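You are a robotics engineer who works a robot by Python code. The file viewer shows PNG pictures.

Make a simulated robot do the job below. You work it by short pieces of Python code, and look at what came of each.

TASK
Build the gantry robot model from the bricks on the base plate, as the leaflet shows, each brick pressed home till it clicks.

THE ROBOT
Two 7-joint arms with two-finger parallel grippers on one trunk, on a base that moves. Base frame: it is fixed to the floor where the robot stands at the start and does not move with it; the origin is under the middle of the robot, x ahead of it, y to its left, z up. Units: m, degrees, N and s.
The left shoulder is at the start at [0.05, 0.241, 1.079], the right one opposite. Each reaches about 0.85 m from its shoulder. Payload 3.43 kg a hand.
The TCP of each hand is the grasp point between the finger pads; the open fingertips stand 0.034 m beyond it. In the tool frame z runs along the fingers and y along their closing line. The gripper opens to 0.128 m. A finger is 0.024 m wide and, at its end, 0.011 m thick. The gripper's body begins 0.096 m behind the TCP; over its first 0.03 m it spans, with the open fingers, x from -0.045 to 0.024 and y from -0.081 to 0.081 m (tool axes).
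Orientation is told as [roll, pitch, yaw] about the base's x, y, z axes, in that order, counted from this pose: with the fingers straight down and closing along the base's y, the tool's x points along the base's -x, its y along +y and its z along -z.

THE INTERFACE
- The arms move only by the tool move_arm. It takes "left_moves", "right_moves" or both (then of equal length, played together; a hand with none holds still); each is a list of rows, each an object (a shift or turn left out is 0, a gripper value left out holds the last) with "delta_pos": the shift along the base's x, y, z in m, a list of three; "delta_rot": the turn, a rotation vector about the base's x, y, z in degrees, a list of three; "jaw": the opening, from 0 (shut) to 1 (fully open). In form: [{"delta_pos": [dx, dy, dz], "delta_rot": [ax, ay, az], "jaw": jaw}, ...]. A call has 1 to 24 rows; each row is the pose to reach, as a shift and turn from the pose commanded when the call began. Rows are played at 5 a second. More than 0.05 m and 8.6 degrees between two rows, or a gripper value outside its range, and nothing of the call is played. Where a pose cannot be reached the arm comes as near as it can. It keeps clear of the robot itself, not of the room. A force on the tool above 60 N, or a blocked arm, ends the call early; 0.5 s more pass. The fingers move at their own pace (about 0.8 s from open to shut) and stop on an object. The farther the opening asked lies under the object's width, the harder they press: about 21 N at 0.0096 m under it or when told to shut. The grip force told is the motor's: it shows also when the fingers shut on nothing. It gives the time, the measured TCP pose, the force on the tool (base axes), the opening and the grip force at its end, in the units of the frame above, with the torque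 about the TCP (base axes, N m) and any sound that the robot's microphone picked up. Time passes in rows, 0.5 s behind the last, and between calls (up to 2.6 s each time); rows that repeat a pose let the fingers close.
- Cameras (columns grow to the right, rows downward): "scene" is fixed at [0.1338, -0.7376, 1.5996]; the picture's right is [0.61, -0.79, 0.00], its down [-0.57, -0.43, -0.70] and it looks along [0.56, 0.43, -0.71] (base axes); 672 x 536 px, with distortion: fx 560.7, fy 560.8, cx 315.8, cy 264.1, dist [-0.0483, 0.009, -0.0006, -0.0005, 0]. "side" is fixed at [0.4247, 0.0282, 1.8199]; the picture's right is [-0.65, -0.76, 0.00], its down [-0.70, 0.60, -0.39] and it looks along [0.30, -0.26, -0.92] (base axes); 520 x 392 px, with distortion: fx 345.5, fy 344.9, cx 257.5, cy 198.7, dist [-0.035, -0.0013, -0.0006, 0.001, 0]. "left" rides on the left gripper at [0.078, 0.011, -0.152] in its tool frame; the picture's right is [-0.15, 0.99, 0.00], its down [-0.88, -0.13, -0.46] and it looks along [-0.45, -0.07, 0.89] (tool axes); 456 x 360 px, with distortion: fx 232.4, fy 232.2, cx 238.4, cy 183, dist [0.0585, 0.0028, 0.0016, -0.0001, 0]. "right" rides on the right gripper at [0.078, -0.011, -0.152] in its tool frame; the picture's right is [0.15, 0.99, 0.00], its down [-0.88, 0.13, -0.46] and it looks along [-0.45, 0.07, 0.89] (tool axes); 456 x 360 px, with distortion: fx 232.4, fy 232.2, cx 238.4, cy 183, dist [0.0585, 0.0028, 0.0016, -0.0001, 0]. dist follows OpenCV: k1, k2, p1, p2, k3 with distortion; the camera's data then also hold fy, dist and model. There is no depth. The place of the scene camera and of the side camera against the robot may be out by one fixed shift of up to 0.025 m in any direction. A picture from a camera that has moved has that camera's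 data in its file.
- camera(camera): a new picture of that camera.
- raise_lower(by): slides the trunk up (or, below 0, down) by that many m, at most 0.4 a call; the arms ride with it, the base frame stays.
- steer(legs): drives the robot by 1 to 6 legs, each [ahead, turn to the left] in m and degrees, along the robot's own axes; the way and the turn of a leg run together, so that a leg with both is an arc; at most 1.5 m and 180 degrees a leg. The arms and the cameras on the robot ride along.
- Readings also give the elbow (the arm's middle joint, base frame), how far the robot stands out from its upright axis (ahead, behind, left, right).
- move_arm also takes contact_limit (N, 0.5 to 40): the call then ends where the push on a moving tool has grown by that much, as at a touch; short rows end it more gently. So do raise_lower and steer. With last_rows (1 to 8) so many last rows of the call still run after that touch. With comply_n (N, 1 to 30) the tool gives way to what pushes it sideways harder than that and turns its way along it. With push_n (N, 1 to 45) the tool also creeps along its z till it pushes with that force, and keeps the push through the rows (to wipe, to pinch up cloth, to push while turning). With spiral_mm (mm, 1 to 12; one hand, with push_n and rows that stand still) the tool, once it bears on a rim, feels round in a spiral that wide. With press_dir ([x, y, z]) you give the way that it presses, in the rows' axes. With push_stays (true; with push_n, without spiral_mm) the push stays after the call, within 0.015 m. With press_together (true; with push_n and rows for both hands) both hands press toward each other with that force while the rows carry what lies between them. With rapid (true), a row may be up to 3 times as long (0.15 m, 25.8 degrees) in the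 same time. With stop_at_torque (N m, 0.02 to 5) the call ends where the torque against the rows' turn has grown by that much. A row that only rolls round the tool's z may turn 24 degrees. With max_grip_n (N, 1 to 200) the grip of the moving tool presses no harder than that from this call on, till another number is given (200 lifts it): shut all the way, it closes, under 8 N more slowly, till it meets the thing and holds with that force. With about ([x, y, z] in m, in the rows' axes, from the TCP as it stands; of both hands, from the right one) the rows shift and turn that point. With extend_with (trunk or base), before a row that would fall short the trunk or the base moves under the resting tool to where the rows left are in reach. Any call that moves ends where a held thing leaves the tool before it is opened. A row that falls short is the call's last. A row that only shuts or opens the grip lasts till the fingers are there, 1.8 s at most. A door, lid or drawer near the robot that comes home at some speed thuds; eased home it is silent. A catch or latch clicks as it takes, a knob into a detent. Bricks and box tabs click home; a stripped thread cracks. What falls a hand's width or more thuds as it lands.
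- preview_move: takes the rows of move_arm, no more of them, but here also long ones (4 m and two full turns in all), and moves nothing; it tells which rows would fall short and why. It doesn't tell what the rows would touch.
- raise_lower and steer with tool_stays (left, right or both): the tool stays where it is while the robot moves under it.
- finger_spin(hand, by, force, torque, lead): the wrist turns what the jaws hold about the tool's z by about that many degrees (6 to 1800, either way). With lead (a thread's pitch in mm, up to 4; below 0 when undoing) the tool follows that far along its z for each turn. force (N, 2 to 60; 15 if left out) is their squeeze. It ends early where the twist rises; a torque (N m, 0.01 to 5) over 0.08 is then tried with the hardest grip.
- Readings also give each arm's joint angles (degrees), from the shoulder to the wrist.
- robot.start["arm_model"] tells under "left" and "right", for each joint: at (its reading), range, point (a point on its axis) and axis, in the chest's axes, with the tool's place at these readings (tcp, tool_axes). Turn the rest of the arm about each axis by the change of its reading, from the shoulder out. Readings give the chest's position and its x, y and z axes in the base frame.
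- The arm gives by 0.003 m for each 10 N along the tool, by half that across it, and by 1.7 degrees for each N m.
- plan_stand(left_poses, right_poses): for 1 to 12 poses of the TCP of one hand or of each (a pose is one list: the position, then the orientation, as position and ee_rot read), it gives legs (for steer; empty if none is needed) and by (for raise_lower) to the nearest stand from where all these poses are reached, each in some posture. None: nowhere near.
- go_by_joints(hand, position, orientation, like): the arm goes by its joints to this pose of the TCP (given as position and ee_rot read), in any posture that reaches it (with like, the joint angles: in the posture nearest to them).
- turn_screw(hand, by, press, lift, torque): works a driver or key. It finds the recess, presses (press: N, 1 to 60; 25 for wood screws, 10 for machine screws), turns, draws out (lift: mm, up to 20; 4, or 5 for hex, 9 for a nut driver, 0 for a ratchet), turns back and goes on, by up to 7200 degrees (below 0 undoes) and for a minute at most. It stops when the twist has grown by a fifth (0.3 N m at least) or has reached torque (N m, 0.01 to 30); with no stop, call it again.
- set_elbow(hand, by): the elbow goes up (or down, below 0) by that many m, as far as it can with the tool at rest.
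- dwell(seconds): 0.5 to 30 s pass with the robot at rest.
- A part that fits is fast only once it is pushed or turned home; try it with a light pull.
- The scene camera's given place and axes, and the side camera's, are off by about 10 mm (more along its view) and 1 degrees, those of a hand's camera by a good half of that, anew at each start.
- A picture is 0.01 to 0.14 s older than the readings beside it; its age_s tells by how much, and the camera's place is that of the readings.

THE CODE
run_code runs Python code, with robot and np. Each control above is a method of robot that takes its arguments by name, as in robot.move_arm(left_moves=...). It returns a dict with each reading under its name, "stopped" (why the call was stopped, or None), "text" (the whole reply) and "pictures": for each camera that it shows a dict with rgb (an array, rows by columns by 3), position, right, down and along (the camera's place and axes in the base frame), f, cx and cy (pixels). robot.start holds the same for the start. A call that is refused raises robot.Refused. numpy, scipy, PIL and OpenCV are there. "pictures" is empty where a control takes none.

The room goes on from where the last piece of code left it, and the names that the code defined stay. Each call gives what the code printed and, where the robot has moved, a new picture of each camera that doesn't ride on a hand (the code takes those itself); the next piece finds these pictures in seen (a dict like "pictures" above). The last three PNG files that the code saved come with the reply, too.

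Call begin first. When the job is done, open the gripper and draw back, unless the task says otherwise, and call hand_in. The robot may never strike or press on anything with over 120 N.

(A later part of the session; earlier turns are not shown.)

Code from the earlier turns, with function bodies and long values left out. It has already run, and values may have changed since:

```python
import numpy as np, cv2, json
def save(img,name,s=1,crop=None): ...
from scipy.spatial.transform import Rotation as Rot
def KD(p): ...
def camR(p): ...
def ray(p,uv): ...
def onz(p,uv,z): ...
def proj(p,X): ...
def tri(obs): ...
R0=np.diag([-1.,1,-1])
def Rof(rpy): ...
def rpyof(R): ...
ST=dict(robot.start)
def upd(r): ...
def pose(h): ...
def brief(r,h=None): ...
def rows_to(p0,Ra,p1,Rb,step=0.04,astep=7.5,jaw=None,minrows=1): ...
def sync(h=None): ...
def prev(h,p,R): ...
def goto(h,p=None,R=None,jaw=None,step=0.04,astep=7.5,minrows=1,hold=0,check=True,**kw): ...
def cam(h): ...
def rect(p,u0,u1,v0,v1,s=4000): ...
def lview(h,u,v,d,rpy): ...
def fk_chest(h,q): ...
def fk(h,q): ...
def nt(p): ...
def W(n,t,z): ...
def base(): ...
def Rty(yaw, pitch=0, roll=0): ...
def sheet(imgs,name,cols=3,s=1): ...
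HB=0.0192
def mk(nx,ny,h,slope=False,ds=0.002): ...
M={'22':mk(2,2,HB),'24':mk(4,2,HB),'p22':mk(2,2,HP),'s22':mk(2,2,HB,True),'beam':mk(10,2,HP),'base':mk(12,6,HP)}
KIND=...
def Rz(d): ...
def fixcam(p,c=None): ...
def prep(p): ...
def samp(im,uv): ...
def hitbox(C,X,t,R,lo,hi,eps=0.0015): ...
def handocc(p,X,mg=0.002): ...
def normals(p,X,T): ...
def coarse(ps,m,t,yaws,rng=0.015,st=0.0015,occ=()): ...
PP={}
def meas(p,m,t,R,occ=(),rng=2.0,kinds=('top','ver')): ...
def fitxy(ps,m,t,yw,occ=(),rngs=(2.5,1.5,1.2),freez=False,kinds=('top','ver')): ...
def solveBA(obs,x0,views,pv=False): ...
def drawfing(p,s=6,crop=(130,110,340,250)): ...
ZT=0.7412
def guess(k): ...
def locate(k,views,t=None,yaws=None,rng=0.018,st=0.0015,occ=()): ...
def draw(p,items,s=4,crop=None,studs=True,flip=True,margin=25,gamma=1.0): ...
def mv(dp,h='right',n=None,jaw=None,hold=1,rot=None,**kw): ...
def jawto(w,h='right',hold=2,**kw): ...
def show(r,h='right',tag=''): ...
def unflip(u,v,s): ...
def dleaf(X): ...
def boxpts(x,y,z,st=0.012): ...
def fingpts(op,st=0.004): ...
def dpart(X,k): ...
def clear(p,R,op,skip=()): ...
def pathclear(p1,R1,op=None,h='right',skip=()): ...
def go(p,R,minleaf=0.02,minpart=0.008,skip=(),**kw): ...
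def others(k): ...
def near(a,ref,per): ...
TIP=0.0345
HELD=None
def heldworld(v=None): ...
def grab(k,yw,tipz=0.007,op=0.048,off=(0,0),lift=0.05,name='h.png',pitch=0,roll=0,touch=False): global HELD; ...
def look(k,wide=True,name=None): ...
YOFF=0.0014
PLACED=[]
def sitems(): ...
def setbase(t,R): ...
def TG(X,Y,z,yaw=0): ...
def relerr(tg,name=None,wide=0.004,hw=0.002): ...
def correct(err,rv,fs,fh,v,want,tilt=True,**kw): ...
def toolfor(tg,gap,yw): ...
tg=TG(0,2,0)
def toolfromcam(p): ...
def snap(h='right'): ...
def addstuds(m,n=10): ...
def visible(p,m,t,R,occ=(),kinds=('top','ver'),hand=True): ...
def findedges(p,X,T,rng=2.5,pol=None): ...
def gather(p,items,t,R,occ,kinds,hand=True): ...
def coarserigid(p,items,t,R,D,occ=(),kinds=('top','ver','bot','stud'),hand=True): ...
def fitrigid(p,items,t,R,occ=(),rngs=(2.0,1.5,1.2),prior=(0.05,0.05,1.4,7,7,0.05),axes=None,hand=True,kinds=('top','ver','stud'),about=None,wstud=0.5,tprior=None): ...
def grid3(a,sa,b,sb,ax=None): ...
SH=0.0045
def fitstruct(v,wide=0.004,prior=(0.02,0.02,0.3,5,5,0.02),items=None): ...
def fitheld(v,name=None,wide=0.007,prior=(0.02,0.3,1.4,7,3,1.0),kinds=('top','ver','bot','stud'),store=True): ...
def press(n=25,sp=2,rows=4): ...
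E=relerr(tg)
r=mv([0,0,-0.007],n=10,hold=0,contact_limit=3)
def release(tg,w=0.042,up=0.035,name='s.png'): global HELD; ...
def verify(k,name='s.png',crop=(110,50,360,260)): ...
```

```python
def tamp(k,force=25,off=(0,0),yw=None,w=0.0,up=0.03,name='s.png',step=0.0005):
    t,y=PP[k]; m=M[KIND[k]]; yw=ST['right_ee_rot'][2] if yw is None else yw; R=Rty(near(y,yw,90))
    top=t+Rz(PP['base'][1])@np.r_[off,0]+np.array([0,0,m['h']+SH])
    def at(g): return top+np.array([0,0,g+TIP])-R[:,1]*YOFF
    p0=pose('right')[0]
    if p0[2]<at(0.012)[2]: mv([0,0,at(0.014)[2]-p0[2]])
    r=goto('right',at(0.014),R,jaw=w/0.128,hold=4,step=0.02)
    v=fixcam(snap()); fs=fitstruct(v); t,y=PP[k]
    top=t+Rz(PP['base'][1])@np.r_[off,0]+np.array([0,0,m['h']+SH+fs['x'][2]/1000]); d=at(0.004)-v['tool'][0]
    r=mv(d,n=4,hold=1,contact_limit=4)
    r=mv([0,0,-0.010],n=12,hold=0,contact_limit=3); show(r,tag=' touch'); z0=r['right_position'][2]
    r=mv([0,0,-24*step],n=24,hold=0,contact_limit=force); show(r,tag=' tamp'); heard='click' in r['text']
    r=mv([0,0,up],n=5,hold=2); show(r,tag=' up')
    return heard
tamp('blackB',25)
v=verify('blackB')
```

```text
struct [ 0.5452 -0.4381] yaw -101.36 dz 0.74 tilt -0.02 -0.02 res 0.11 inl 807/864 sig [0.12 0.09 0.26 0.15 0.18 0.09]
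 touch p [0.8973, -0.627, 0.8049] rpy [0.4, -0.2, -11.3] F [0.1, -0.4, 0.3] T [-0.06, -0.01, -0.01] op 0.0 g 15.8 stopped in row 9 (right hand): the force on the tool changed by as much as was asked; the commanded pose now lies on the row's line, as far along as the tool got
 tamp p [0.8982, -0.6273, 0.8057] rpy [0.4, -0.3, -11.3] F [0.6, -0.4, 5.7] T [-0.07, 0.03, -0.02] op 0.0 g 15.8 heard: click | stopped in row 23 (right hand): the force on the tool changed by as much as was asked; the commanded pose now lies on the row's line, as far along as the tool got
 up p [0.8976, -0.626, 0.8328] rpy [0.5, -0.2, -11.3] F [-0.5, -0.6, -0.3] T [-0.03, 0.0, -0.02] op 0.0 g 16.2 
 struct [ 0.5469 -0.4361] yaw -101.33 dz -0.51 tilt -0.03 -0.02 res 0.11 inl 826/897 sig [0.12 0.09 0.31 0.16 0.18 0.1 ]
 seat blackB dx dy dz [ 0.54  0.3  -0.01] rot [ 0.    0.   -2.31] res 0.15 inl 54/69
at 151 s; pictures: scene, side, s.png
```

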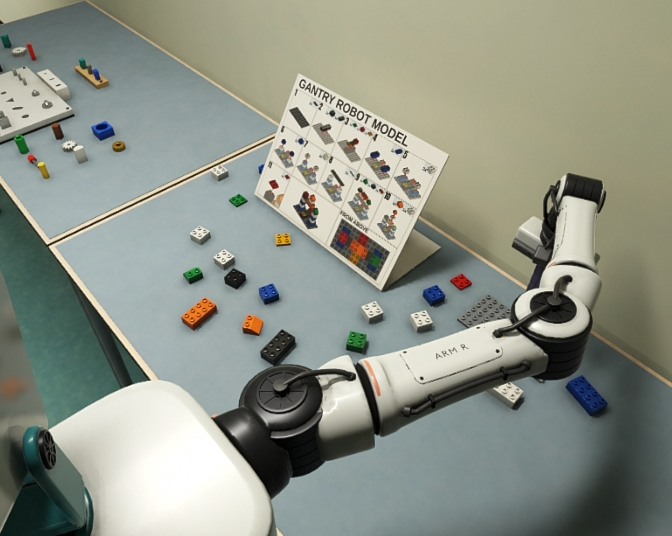

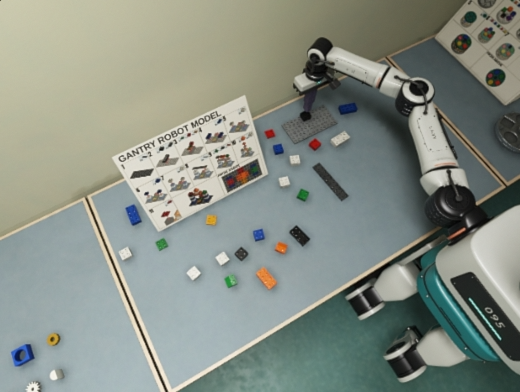

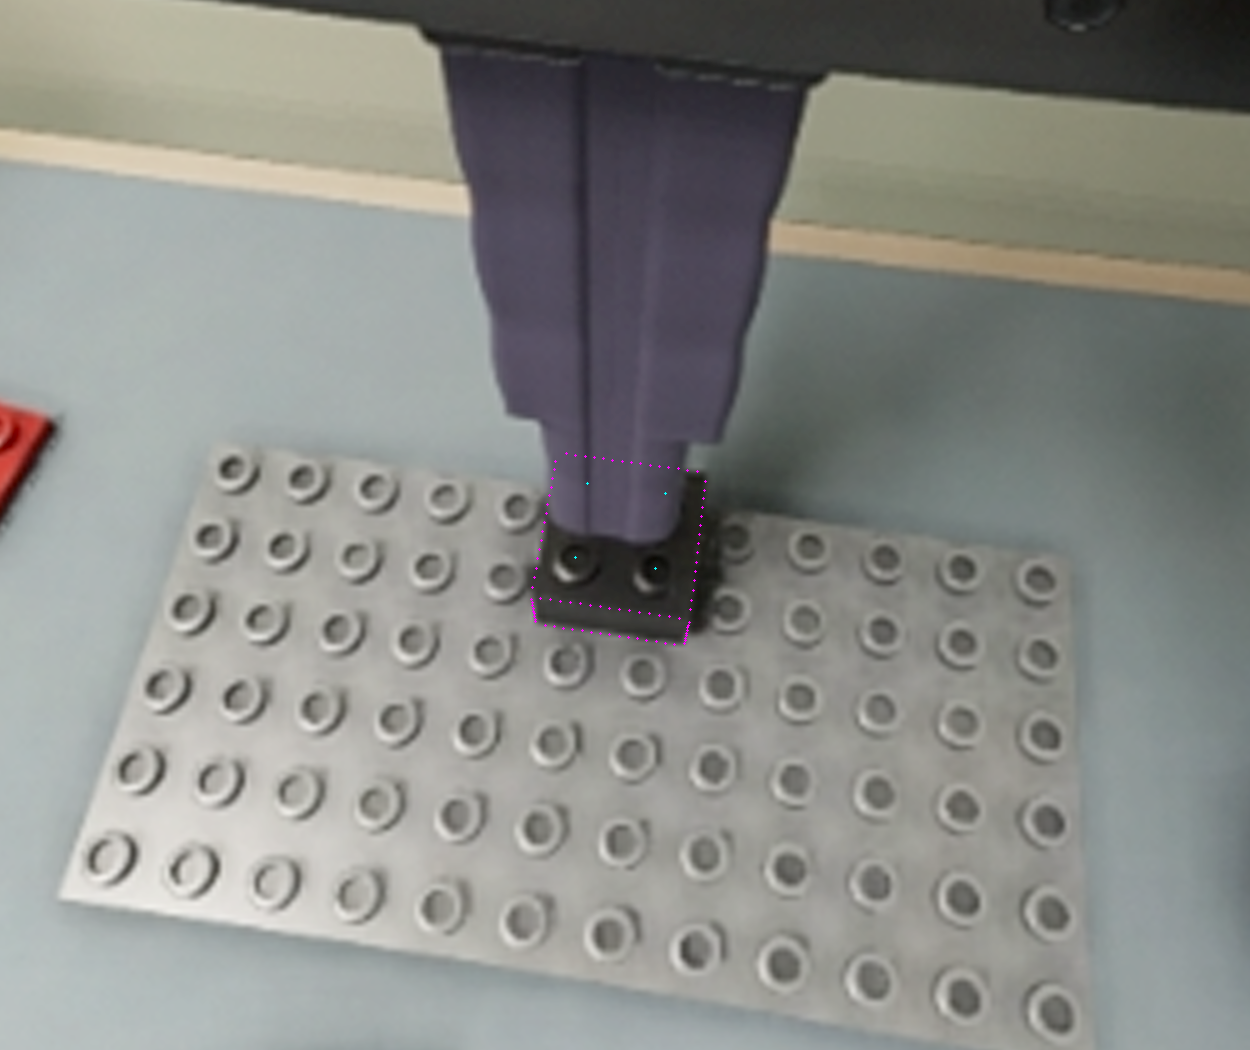

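```python
SOUNDS=[]
def upd(r):
    for k,v in r.items():
        if k not in('pictures',): ST[k]=v
    for l in r.get('text','').split('\n'):
        if l.startswith('heard'): SOUNDS.append((r.get('clock'),l)); print('   ### ',r.get('clock'),l)
    return r
def cam(h):
    r=robot.camera(camera=h)
    if 'heard' in r['text']: print('   ### cam',r['text']); SOUNDS.append((None,r['text']))
    return r['pictures'][h]
TIP=0.0342
def look(k,name=None,wide=0.005,dyaw=(0,),free=0.5):
    v=fixcam(snap()); m=M[KIND[k]]; t0,y=PP[k]; occ=others(k); it=[(m,np.zeros(3),np.eye(3),None)]; best=None
    for d in dyaw:
        t,s=coarserigid(v,it,t0,Rz(y+d),grid3(wide,0.0007,0,0),occ)
        if best is None or s.max()>best[0]: best=(s.max(),t,y+d)
    f=fitrigid(v,it,best[1],Rz(best[2]),occ,prior=(0.02,0.02,1.0,9,9,0.02),wstud=0.35,rngs=(2.5,1.8,1.2))
    y=Rot.from_matrix(f['R']).as_euler('zyx',degrees=True)[0]; PP[k]=(np.r_[f['t'][:2],t0[2]],y)
    print(' look',k,np.round(nt(f['t']),4),round(y,2),'dz %.2f res %.2f inl %d/%d'%(f['x'][2],f['res'],f['inl'],f['n']))
    if name: save(draw(v,[(m,f['t'],f['R'])],s=6,crop='auto',margin=45,gamma=0.7),name)
    return f,v
def grab(k,yw,tipz=0.0075,op=0.048,off=(0,0),lift=0.05,name='h.png',minleaf=0.012):
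    global HELD
    m=M[KIND[k]]
    def tgt(zt):
        t,y=PP[k]; R=Rty(near(y,yw,90)); tip=np.r_[(t+Rz(y)@np.r_[off,0])[:2],t[2]+zt]
        return tip-R[:,2]*TIP-R[:,1]*YOFF,R
    def to(zt,v,**kw):
        p,R=tgt(zt); pt,Rt=v['tool']; d=p-pt
        return mv(d,n=max(2,int(np.linalg.norm(d)/0.005)),rot=Rot.from_matrix(R@Rt.T).as_rotvec(degrees=True),**kw)
    p,R=tgt(0); c=clear(p,R,op,skip=[k]); print(' clearance',c)
    if c['leaf']<minleaf or c['part'][1]<0.003: raise RuntimeError('too near')
    p,R=tgt(m['h']+0.016); r=goto('right',p,R,jaw=op/0.128,hold=3,step=0.02)
    f,v=look(k); r=to(m['h']+0.009,v,hold=2)
    f,v=look(k); r=to(0.006,v,hold=2,contact_limit=4)
    if r['stopped']: show(r); raise RuntimeError('touched')
    r=mv([0,0,-0.011],n=11,hold=0,contact_limit=2.5); show(r,tag=' touch')
    if not r['stopped'] or r['right_position'][2]>ZT+TIP+0.0035: raise RuntimeError('odd touch')
    f,v=look(k,wide=0.003); p,R=tgt(0); d=p-v['tool'][0]; d[2]=tipz+0.0003
    if tipz<0.003: d[:2]=0
    r=mv(d,n=3,hold=2)
    r=jawto(0.0); show(r,tag=' grip')
    pt,Rt=v['tool']; t,y=PP[k]; e=Rot.from_matrix(R0@Rt.T@Rz(y)).as_euler('zyx',degrees=True)
    Rl=R0@Rot.from_euler('zyx',[near(0,e[0],90),e[1],0],degrees=True).as_matrix()
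    tl=Rt.T@(t-pt-d); tl[1]=YOFF; tl[2]=TIP+tipz
    HELD=dict(k=k,t=tl,R=Rl); HELD['from']=PP.pop(k)
    r=mv([0,0,lift],n=5,hold=2); show(r,tag=' lift')
    v=fixcam(snap()); f=fitheld(v,name); fitheld(v,prior=(0.02,0.1,0.05,7,3,1.0),store=False,wide=0)
    return f
def hover(k,yw,z=0.84,jaw=0.5,name=None,**kw):
    t,y=PP[k]; r=go(np.r_[t[:2],z],near(y,yw,90),jaw=jaw); print(' q',ST['right_joint angles'],'elbow',np.round(nt(ST['right_elbow']),3),ST['right_elbow'][2])
    return look(k,name,**kw)
go(W(0.50,-0.42,0.87),-11); go(W(0.33,-0.33,0.87),-5,jaw=0.5)
hover('black24',0); f=grab('black24',0)
```

```text
q [72.0, 94.4, -72.2, 123.5, -88.6, 89.2, -73.3] elbow [ 0.326 -0.438] 1.0768
 look black24 [ 0.1919 -0.1683] 1.27 dz 0.15 res 0.12 inl 148/190
 clearance {'leaf': np.float64(0.23), 'part': ('orangeS', np.float64(0.0065)), 'wall': np.float64(0.4263)}
 look black24 [ 0.1925 -0.1672] 1.15 dz 0.33 res 0.11 inl 146/190
 look black24 [ 0.1924 -0.1677] 1.22 dz 0.30 res 0.14 inl 153/190
 touch p [0.572, -0.2858, 0.7756] rpy [-0.2, -0.4, 1.3] F [-0.1, -0.1, 1.0] T [0.0, 0.02, 0.0] op 0.0485 g 0.1 stopped in row 9 (right hand): the force on the tool changed by as much as was asked; the commanded pose now lies on the row's line, as far along as the tool got
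 look black24 [ 0.1919 -0.168 ] 1.27 dz 0.16 res 0.17 inl 141/180
 grip p [0.5716, -0.2875, 0.7845] rpy [-0.4, 0.0, 1.3] F [-0.3, 0.2, 0.9] T [0.0, -0.01, -0.03] op 0.0307 g 21.0 
 lift p [0.5721, -0.288, 0.8331] rpy [-0.4, 0.0, 1.3] F [-0.5, 0.0, 0.2] T [0.0, 0.02, 0.02] op 0.0307 g 20.7 
 held mm [ 0.37  1.27 42.08] rpy [-0.    0.11  0.49] res 0.18 inl 132/157 sig [0.26 0.19 0.61 0.14 0.31 0.39]
 held mm [-0.    1.3  43.24] rpy [-0.    0.09  0.35] res 0.17 inl 135/158 sig [0.39 0.18 1.13 0.14 0.31 0.38]
at 165 s; pictures: scene, side, h.png
```

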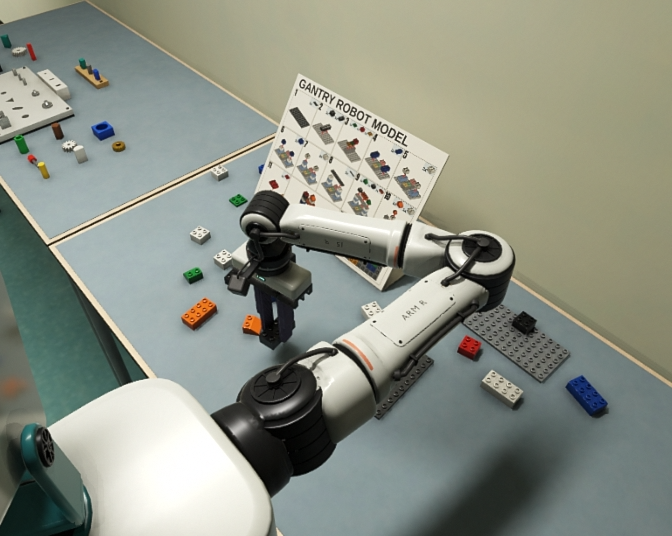

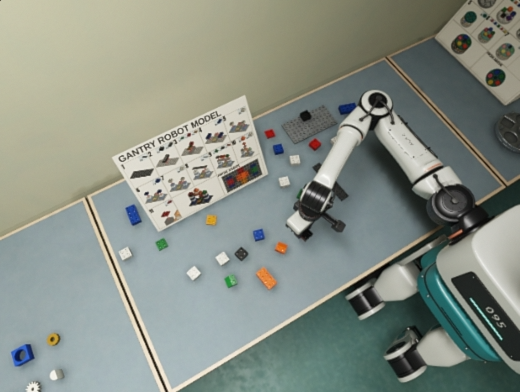

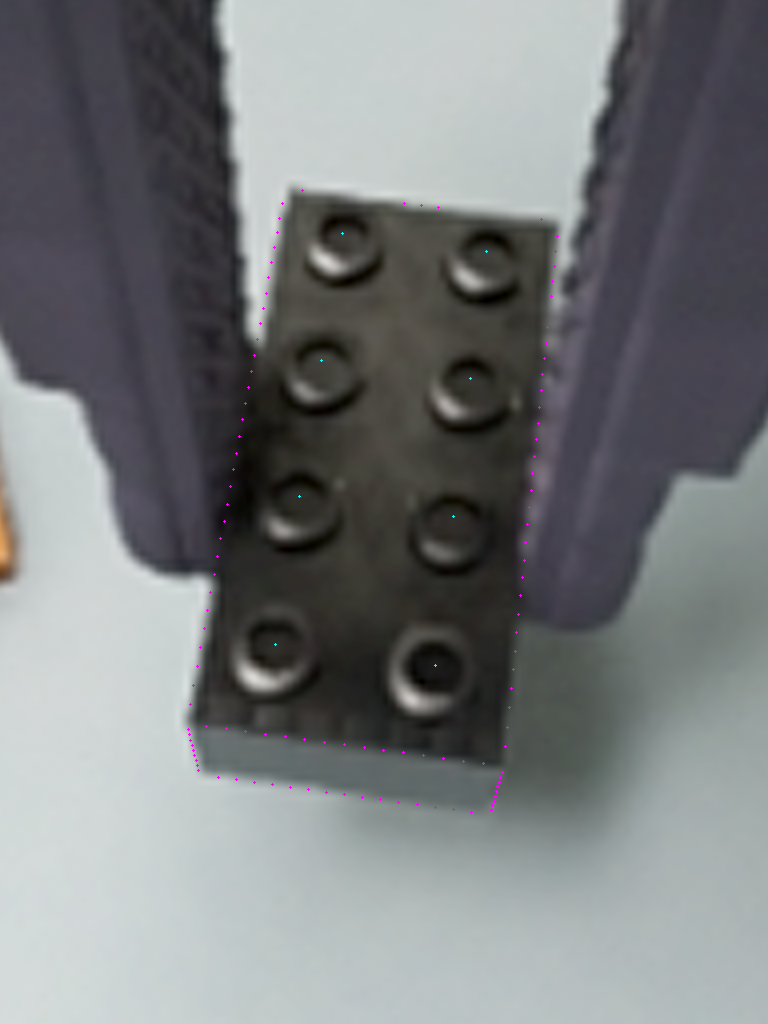

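```python
HELD['t'][2]=0.0430
def heldclear(p1,R1):
    m=M[KIND[HELD['k']]]; B=boxpts((-m['half'][0],m['half'][0]),(-m['half'][1],m['half'][1]),(0,0.0001),0.008)@HELD['R'].T+HELD['t']
    p0,Ra=pose('right'); rv=Rot.from_matrix(R1@Ra.T).as_rotvec(); dl=(9,None)
    for s in np.linspace(0,1,21)[1:]:
        X=B@(Rot.from_rotvec(rv*s).as_matrix()@Ra).T+p0+(np.array(p1)-p0)*s
        dl=min([dl,(dleaf(X).min(),'leaf')]+[(dpart(X,k).min(),k) for k in PP])
    return dl
def carry(p,R,mind=0.008,**kw):
    if np.shape(R)==(): R=Rty(R)
    d=heldclear(p,R)
    if d[0]<mind: raise RuntimeError(f'held part too near {d}')
    return go(p,R,**kw)
def align(tg,want,tol=0.00035,tries=5,E=None,tilt=True):
    want=np.array(want,float)
    for i in range(tries+1):
        if E is None: E=relerr(tg)
        e=E[0]-want
        if (abs(e[:2]).max()<tol and abs(e[2])<0.0012 and abs(E[1][2])<0.35) or i==tries: return E
        r=correct(*E,want,tilt=tilt and abs(E[1][:2]).max()>0.35,contact_limit=3.5)
        if r['stopped']: show(r,tag=' ALIGN TOUCH'); return relerr(tg)
        E=None
def approach(tg,yw,gap0,side=(0,0)):
    side=np.array(side,float)
    p,R=toolfor((tg[0]+np.r_[side,0],tg[1]),gap0,yw); r=carry(p,R,hold=4); print(' q',ST['right_joint angles'])
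    E=align(tg,np.r_[side,gap0-0.006],tol=0.0008,tries=3)
    E=align(tg,np.r_[side,0.008],tol=0.0008,tries=1,E=E)
    return E
def touchdown(tg,name='s.png',lim=4):
    r=mv([0,0,-0.012],n=20,hold=0,contact_limit=lim); show(r,tag=' down')
    return relerr(tg,name)
tg=TG(0,-1,0,90)
carry(W(0.25,-0.25,0.87),-5); carry(W(0.42,-0.42,0.87),-11)
E=approach(tg,-11,0.036,(0,-0.0025))
E=align(tg,[0,-0.0002,0.0065],E=E)
E=touchdown(tg)
```

```text
q [80.9, 125.4, -92.3, 73.1, -82.2, 82.3, -142.7]
 held mm [ 0.06  0.99 42.98] rpy [-0.    0.16 -0.32] res 0.22 inl 101/156 sig [0.28 0.26 0.66 0.14 0.32 0.51]
 struct [ 0.5471 -0.4362] yaw -101.29 dz -0.02 tilt -0.03 -0.01 res 0.12 inl 510/544 sig [0.14 0.14 0.37 0.18 0.19 0.1 ]
 => err mm [-3.81 -0.48 33.93] rot [-0.1  -0.07 -0.43]
 held mm [ 0.05  1.05 42.95] rpy [-0.    0.14 -0.15] res 0.22 inl 104/156 sig [0.28 0.25 0.67 0.14 0.32 0.49]
 struct [ 0.548  -0.4363] yaw -101.30 dz 1.33 tilt 0.02 -0.03 res 0.12 inl 498/539 sig [0.15 0.13 0.38 0.18 0.19 0.1 ]
 => err mm [ 0.22 -2.58 29.07] rot [-0.05 -0.11  0.22]
 held mm [ 0.09  1.05 42.92] rpy [-0.    0.16 -0.12] res 0.21 inl 111/156 sig [0.3  0.27 0.66 0.14 0.32 0.55]
 struct [ 0.5456 -0.4369] yaw -101.25 dz 1.29 tilt -0.01 -0.04 res 0.12 inl 509/544 sig [0.14 0.12 0.3  0.16 0.19 0.09]
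 => err mm [ 0.22 -2.28  9.05] rot [-0.08 -0.08  0.28]
 held mm [ 0.05  0.99 42.97] rpy [-0.    0.17 -0.2 ] res 0.20 inl 110/154 sig [0.26 0.29 0.67 0.14 0.32 0.56]
 struct [ 0.5453 -0.4368] yaw -101.30 dz 1.07 tilt 0.03 -0.05 res 0.11 inl 523/569 sig [0.13 0.12 0.3  0.16 0.19 0.09]
 => err mm [ 0.6  -0.36  7.28] rot [-0.13 -0.03 -0.27]
 held mm [ 0.05  0.95 42.95] rpy [-0.    0.16 -0.25] res 0.22 inl 114/156 sig [0.26 0.27 0.66 0.14 0.31 0.53]
 struct [ 0.5453 -0.4368] yaw -101.30 dz 1.04 tilt 0.02 -0.05 res 0.11 inl 532/568 sig [0.13 0.11 0.28 0.16 0.19 0.09]
 => err mm [ 0.69 -0.36  7.23] rot [-0.13 -0.03 -0.33]
 held mm [ 0.07  1.03 42.92] rpy [-0.    0.16 -0.14] res 0.18 inl 120/156 sig [0.25 0.22 0.64 0.14 0.31 0.42]
 struct [ 0.5453 -0.4373] yaw -101.28 dz 1.61 tilt 0.03 -0.02 res 0.11 inl 530/572 sig [0.12 0.11 0.27 0.16 0.19 0.09]
 => err mm [-0.82  0.18  6.64] rot [-0.27 -0.07  0.27]
 held mm [ 0.03  0.98 42.95] rpy [-0.    0.15 -0.24] res 0.20 inl 115/157 sig [0.26 0.24 0.66 0.14 0.32 0.48]
 struct [ 0.5461 -0.4371] yaw -101.42 dz 2.04 tilt 0.04 -0.04 res 0.13 inl 517/560 sig [0.13 0.11 0.28 0.16 0.19 0.09]
 => err mm [ 0.22 -0.43  5.57] rot [-0.15 -0.02  0.16]
 down p [0.8504, -0.6163, 0.7942] rpy [-0.1, -0.1, -11.0] F [0.1, 0.1, 0.1] T [-0.01, 0.0, -0.05] op 0.0307 g 21.3 stopped in row 8 (right hand): the force on the tool changed by as much as was asked; the commanded pose now lies on the row's line, as far along as the tool got
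 held mm [ 0.01  0.92 42.98] rpy [-0.    0.16 -0.39] res 0.23 inl 106/156 sig [0.26 0.26 0.67 0.14 0.32 0.51]
 struct [ 0.5455 -0.4366] yaw -100.89 dz -0.00 tilt -0.02 -0.03 res 0.12 inl 512/573 sig [0.13 0.12 0.28 0.16 0.19 0.09]
 => err mm [0.28 0.31 2.57] rot [-0.2  -0.18 -0.47]
at 179 s; pictures: scene, side, s.png
```

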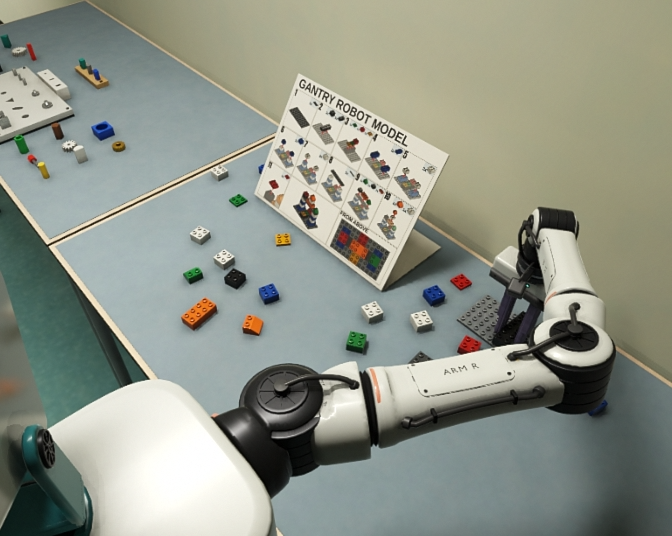

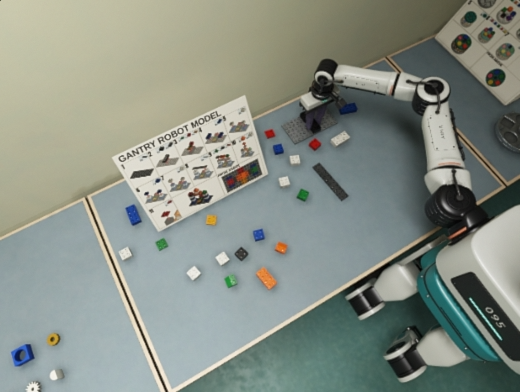

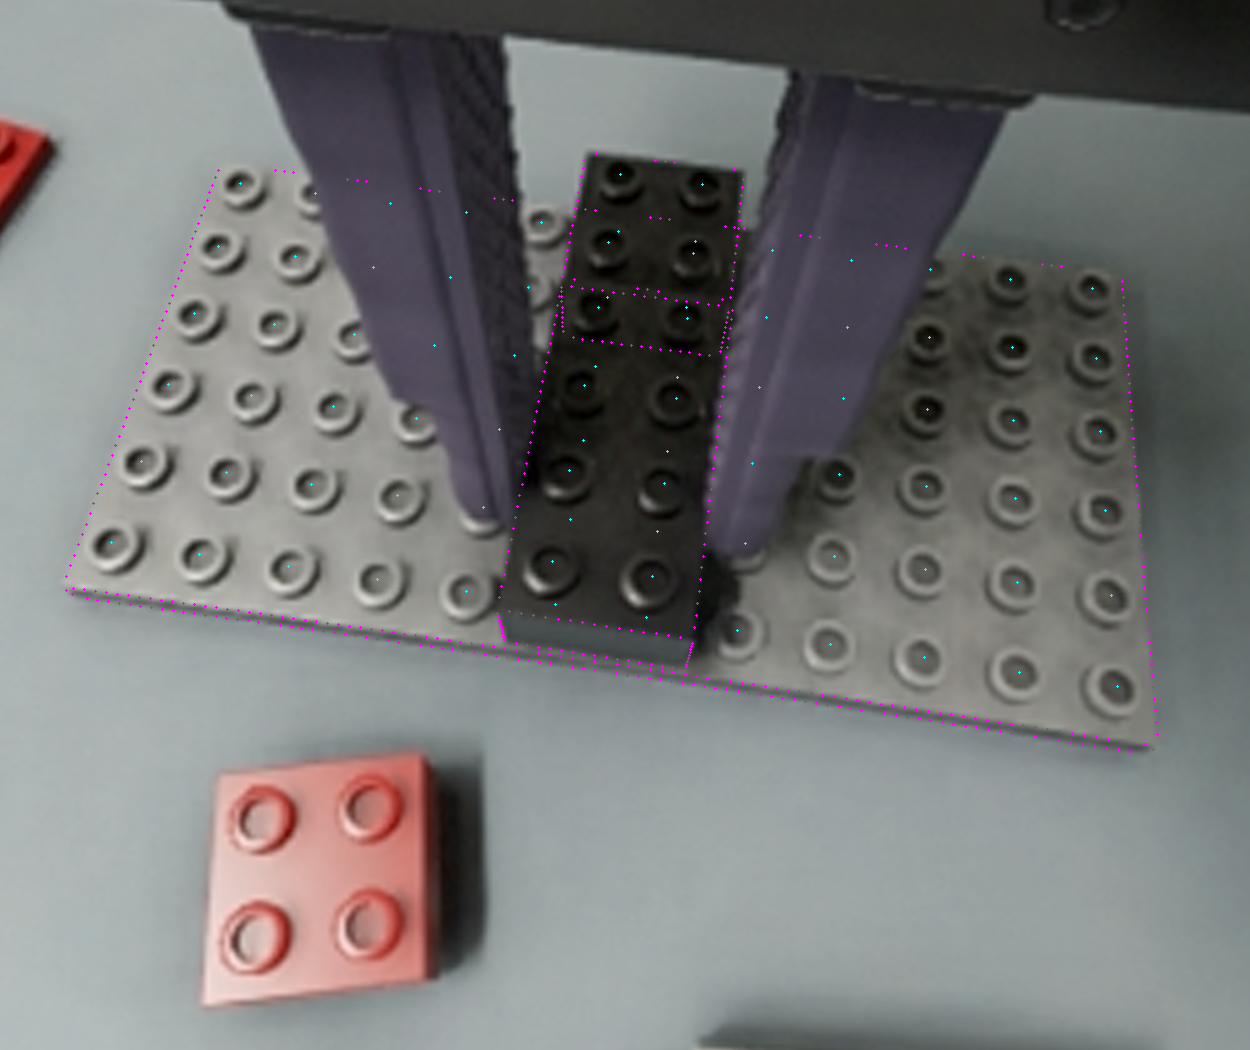

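```python
def shove(force=30,step=0.0007):
    r=mv([0,0,-24*step],n=24,hold=0,contact_limit=force); show(r,tag=' shove'); return r
r=shove(30); E=relerr(tg,'s.png',hw=0.004)
```

```text
###  183.9 heard: click
 shove p [0.85, -0.6169, 0.7875] rpy [0.0, -0.5, -11.0] F [-2.6, -2.0, 22.6] T [-0.02, 0.1, 0.04] op 0.0307 g 21.1 heard: click
 held mm [-0.63  1.06 42.76] rpy [ 0.    0.23 -0.47] res 0.26 inl 94/156 sig [0.29 0.31 0.69 0.14 0.32 0.6 ]
 struct [ 0.546  -0.4361] yaw -100.98 dz 1.22 tilt 0.03 -0.05 res 0.11 inl 526/588 sig [0.12 0.11 0.27 0.16 0.18 0.09]
 => err mm [ 0.17  1.06 -3.66] rot [ 0.09  0.05 -0.57]
at 184 s; pictures: scene, side, s.png
```

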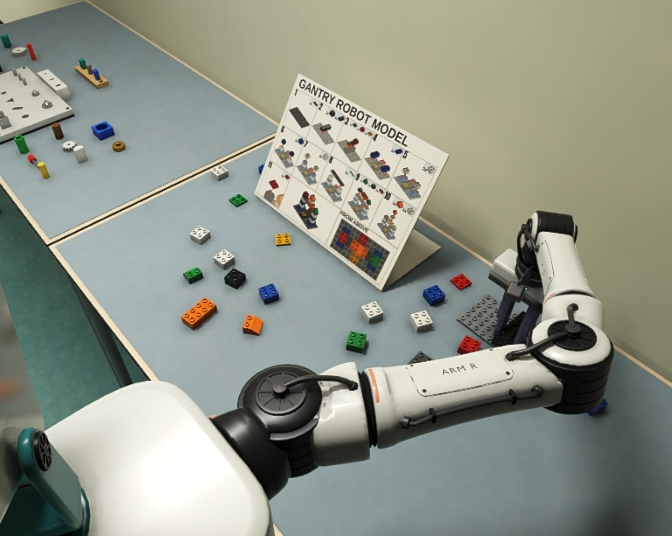

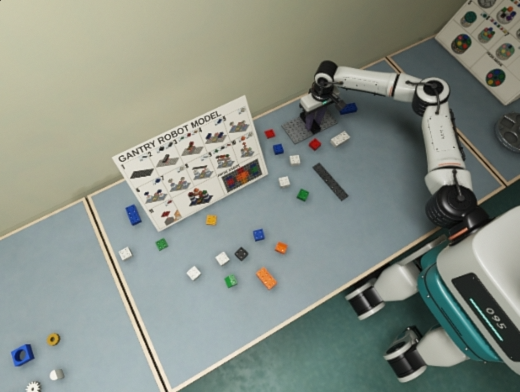

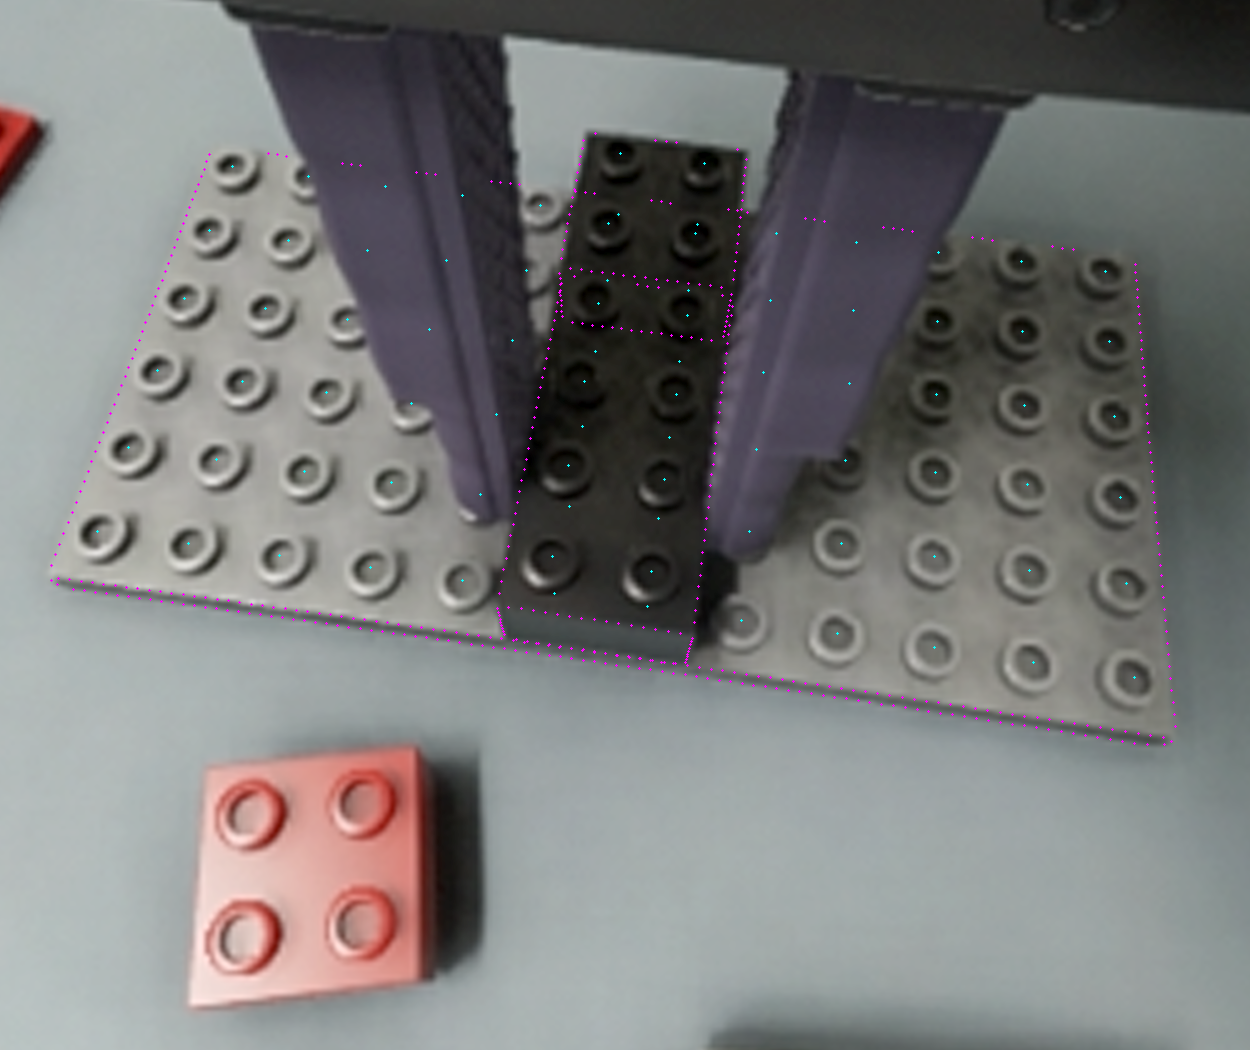

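```python
def relax(target=3.0):
    for i in range(6):
        F=ST['right_ft_force'][2]
        if F<target+1: break
        r=mv([0,0,min(0.006,(F-target+1)*0.00028)],n=2,hold=1); print('  relax',r['right_ft_force'],r['right_position'][2])
relax(); v=release(tg)
```

```text
relax [-0.3, -1.6, 8.9] 0.7875
  relax [-1.7, -0.5, 4.5] 0.7875
  relax [-0.8, -0.4, 1.5] 0.7875
 open p [0.8493, -0.6174, 0.7865] rpy [-0.1, -0.3, -11.1] F [0.0, 0.1, 0.1] T [-0.01, 0.01, 0.0] op 0.0415 g 0.1 
 up p [0.8508, -0.6154, 0.8206] rpy [-0.1, -0.3, -11.1] F [0.8, 0.1, 0.0] T [0.0, 0.0, -0.01] op 0.0415 g 0.2 
 struct [ 0.5457 -0.437 ] yaw -100.80 dz 0.97 tilt 0.05 -0.06 res 0.13 inl 669/784 sig [0.14 0.1  0.36 0.15 0.18 0.09]
 seat black24 dx dy dz [ 0.08 -0.14 -0.02] rot [ 0.   -0.01 -0.05] res 0.16 inl 147/190
at 188 s; pictures: scene, side, s.png
```

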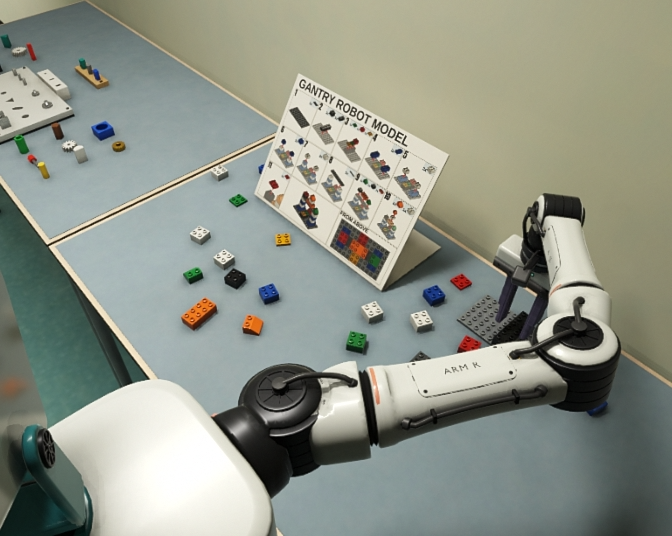

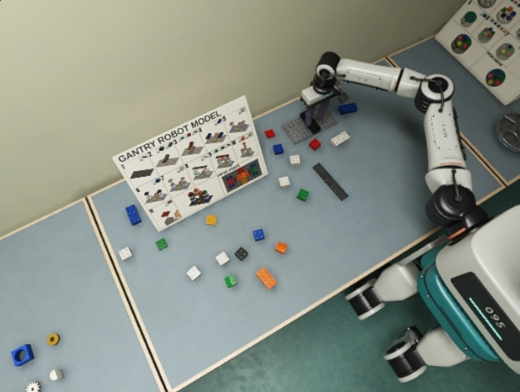

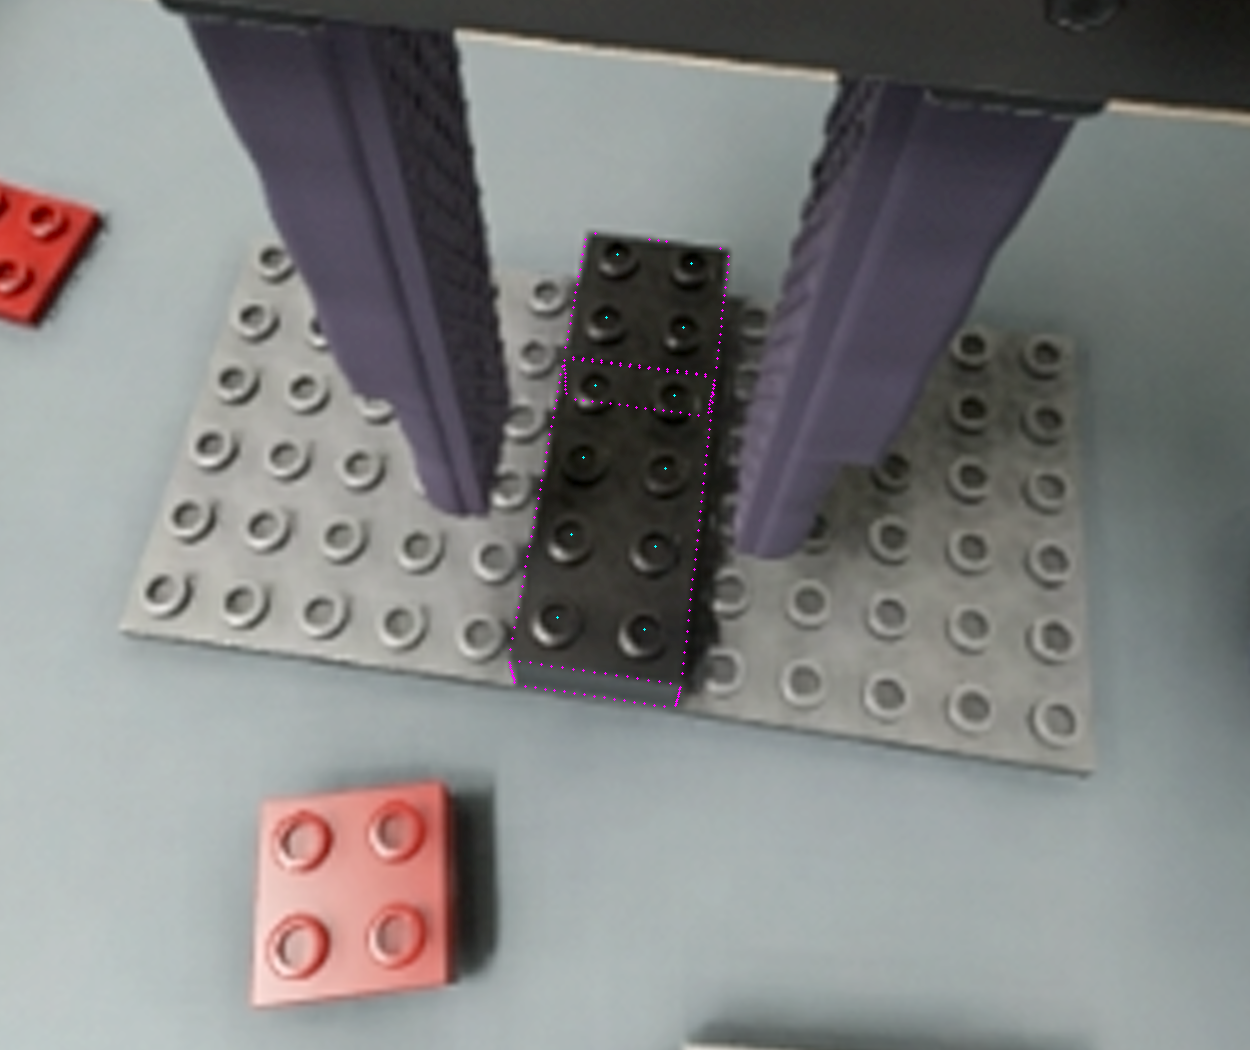

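```python
tamp('black24',28,step=0.0007)
hover('red22',-5,z=0.85); f=grab('red22',-5,op=0.046)
```

```text
struct [ 0.5465 -0.4368] yaw -100.86 dz 0.67 tilt -0.01 -0.06 res 0.13 inl 664/738 sig [0.14 0.11 0.35 0.15 0.18 0.09]
 touch p [0.8493, -0.6168, 0.8058] rpy [0.1, 0.2, -10.9] F [0.8, 0.0, 0.4] T [0.01, -0.02, 0.03] op 0.0 g 15.5 stopped in row 8 (right hand): the force on the tool changed by as much as was asked; the commanded pose now lies on the row's line, as far along as the tool got
 tamp p [0.8509, -0.617, 0.8057] rpy [0.1, 0.2, -10.9] F [-2.1, 0.6, 6.8] T [-0.04, 0.02, -0.03] op 0.0 g 16.7 stopped in row 21 (right hand): the force on the tool changed by as much as was asked; the commanded pose now lies on the row's line, as far along as the tool got
 up p [0.8503, -0.6173, 0.8321] rpy [0.1, 0.2, -11.0] F [-0.1, 0.0, 0.7] T [0.02, 0.01, -0.02] op 0.0 g 15.7 
 q [74.4, 132.4, -84.6, 94.4, -79.9, 83.0, -141.9] elbow [ 0.26  -0.624] 1.1223
 look red22 [ 0.4583 -0.4011] 2.29 dz -0.09 res 0.11 inl 117/118
 clearance {'leaf': np.float64(0.1245), 'part': ('black24', np.float64(0.0183)), 'wall': np.float64(0.1586)}
 look red22 [ 0.4566 -0.4014] 2.79 dz -0.20 res 0.11 inl 116/118
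 look red22 [ 0.4572 -0.4009] 2.86 dz 0.17 res 0.14 inl 115/118
 touch p [0.786, -0.5691, 0.7766] rpy [-0.2, -0.1, 2.9] F [0.0, 0.2, 0.6] T [-0.01, 0.03, 0.02] op 0.046 g 0.1 stopped in row 7 (right hand): the force on the tool changed by as much as was asked; the commanded pose now lies on the row's line, as far along as the tool got
 look red22 [ 0.4567 -0.4024] 2.65 dz 0.70 res 0.17 inl 117/118
 grip p [0.7866, -0.5681, 0.7837] rpy [-0.2, -0.1, 2.8] F [-0.2, 0.9, -0.3] T [-0.03, -0.02, 0.0] op 0.0307 g 20.8 
 lift p [0.7881, -0.5682, 0.8343] rpy [-0.1, -0.1, 2.9] F [0.3, -0.4, -0.3] T [0.0, -0.03, 0.02] op 0.0307 g 21.0 
 held mm [-0.12  1.11 41.84] rpy [-0.   -0.02  0.23] res 0.15 inl 93/102 sig [0.32 0.28 0.64 0.14 0.32 0.75]
 held mm [-0.43  1.15 42.65] rpy [-0.   -0.01  0.24] res 0.14 inl 93/102 sig [0.62 0.29 1.47 0.14 0.32 0.74]
at 210 s; pictures: scene, side, h.png
```

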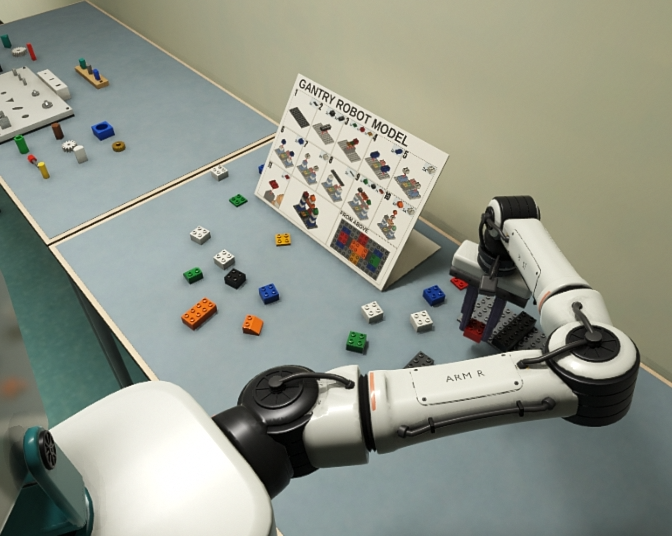

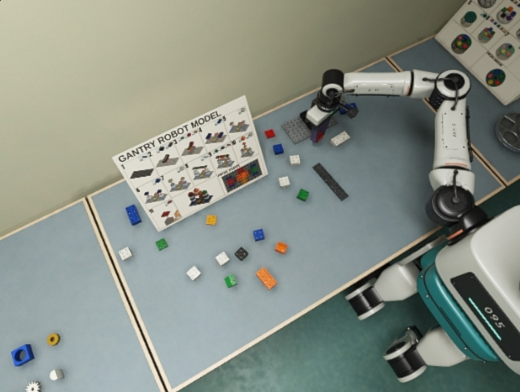

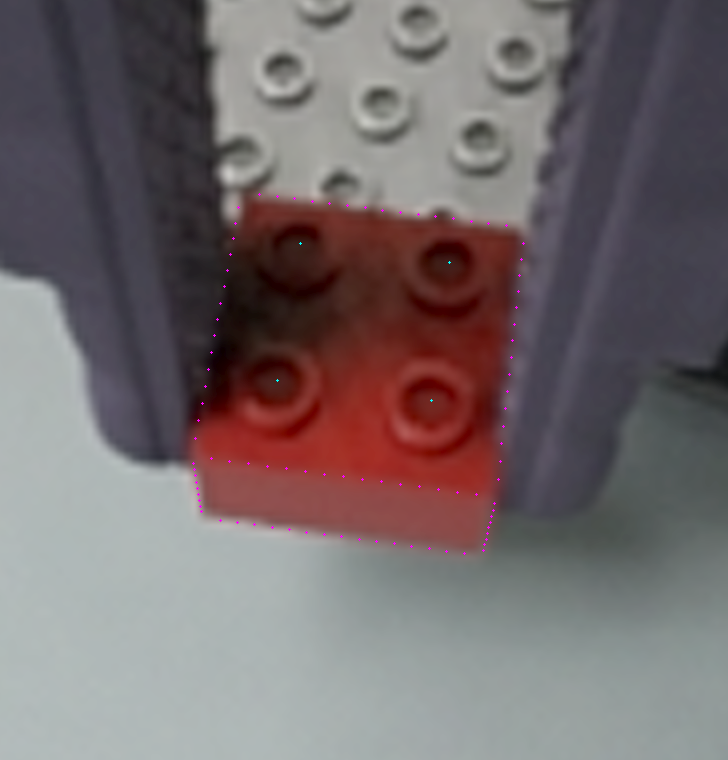

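```python
import io,contextlib
_relerr=relerr
def relerr(tg,name=None,**kw):
    b=io.StringIO()
    with contextlib.redirect_stdout(b): E=_relerr(tg,name,**kw)
    err,rv,fs,fh,v=E
    for l in b.getvalue().split('\n'):
        if '###' in l: print(l)
    print(' err',np.round(err*1000,2),'rot',np.round(rv,2),'| held',np.round(fh['tl']*1000,1),'%.2f %d/%d'%(fh['res'],fh['inl'],fh['n']),'| struct',np.round(nt(fs['t']),4),'%.1f dz %.1f %.2f %d/%d'%(PP['base'][1],fs['x'][2],fs['res'],fs['inl'],fs['n']))
    if fs['inl']<0.6*fs['n'] or fh['inl']<0.4*fh['n']: print(' !!! weak fit')
    return E
def seat(tg,E=None,bias=(0,0),force=18,tries=3,tol=0.00045):
    for i in range(tries):
        E=align(tg,np.r_[bias,0.0068],E=E,tol=tol,tries=4); E=touchdown(tg)
        if E[0][2]<0.0036: break
        print(' on the stud tops')
        if i<tries-1:
            r=correct(*E,np.r_[bias,E[0][2]+0.002],tilt=False); E=None
    else: return None
    n0=len(SOUNDS); r=shove(force); relax(); E=relerr(tg,'s.png',hw=0.004)
    return [s[1] for s in SOUNDS[n0:]]
HELD['t'][2]=0.0420
tg=TG(0,2,HB)
carry(pose('right')[0]+[0,0,0.02],-5)
E=approach(tg,-11,0.025); print(seat(tg,E))
```

```text
q [73.6, 117.2, -89.6, 54.8, -75.8, 82.4, -153.4]
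 err [ 0.82 -0.34 23.11] rot [0.43 0.04 0.03] | held [-0.   1.2 42. ] 0.12 94/102 | struct [ 0.5463 -0.4367] -100.9 dz 0.9 0.11 751/878
 err [-0.82  0.62 18.69] rot [-0.34  0.03 -0.07] | held [-0.   1.1 42. ] 0.13 94/102 | struct [ 0.5469 -0.4367] -101.0 dz 0.4 0.12 746/872
 err [-0.5   0.58 18.81] rot [-0.36  0.01 -0.05] | held [-0.   1.2 42. ] 0.12 93/102 | struct [ 0.5469 -0.4368] -101.0 dz 0.4 0.12 739/872
 err [-0.32 -0.84  8.11] rot [-0.32 -0.01 -0.03] | held [-0.   1.1 42. ] 0.13 96/102 | struct [ 0.5455 -0.437 ] -100.9 dz -0.2 0.10 719/847
 err [1.15 0.8  7.13] rot [-0.31  0.02 -0.07] | held [-0.   1.2 42. ] 0.10 95/102 | struct [ 0.5469 -0.436 ] -100.9 dz 0.4 0.11 733/857
 err [-0.44 -0.9   7.04] rot [-0.24 -0.01 -0.  ] | held [-0.   1.1 42. ] 0.14 96/102 | struct [ 0.5462 -0.4377] -100.9 dz 0.4 0.12 731/846
 err [-0.36  0.67  7.13] rot [-0.37  0.01 -0.09] | held [ 0.   1.3 41.9] 0.14 96/102 | struct [ 0.5458 -0.4381] -100.9 dz 0.7 0.12 740/858
 err [-0.41  0.77  7.15] rot [0.35 0.07 0.48] | held [ 0.1  1.3 41.9] 0.13 96/102 | struct [ 0.546  -0.4368] -101.0 dz 0.2 0.12 743/860
 down p [0.8982, -0.6259, 0.8128] rpy [0.1, -0.4, -10.8] F [0.6, -1.1, 0.4] T [0.0, -0.04, -0.07] op 0.0306 g 21.2 stopped in row 10 (right hand): the force on the tool changed by as much as was asked; the commanded pose now lies on the row's line, as far along as the tool got
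 err [ 0.1  -0.07  3.13] rot [0.33 0.09 0.27] | held [ 0.2  1.3 41.8] 0.15 93/102 | struct [ 0.5452 -0.437 ] -100.7 dz 0.5 0.11 725/845
   ###  225.8 heard: click
 shove p [0.8978, -0.6261, 0.8096] rpy [0.0, -0.4, -10.8] F [-0.2, -0.7, 4.3] T [-0.01, 0.02, 0.0] op 0.0306 g 20.9 heard: click | stopped in row 17 (right hand): the force on the tool changed by as much as was asked; the commanded pose now lies on the row's line, as far along as the tool got
  relax [0.0, 0.0, 3.0] 0.8096
 err [ 0.11  0.17 -0.49] rot [ 0.46 -0.01  0.11] | held [-0.1  1.2 41.9] 0.19 91/102 | struct [ 0.5459 -0.4353] -100.5 dz 0.4 0.11 752/842
['heard: click']
at 227 s; pictures: scene, side, s.png
```

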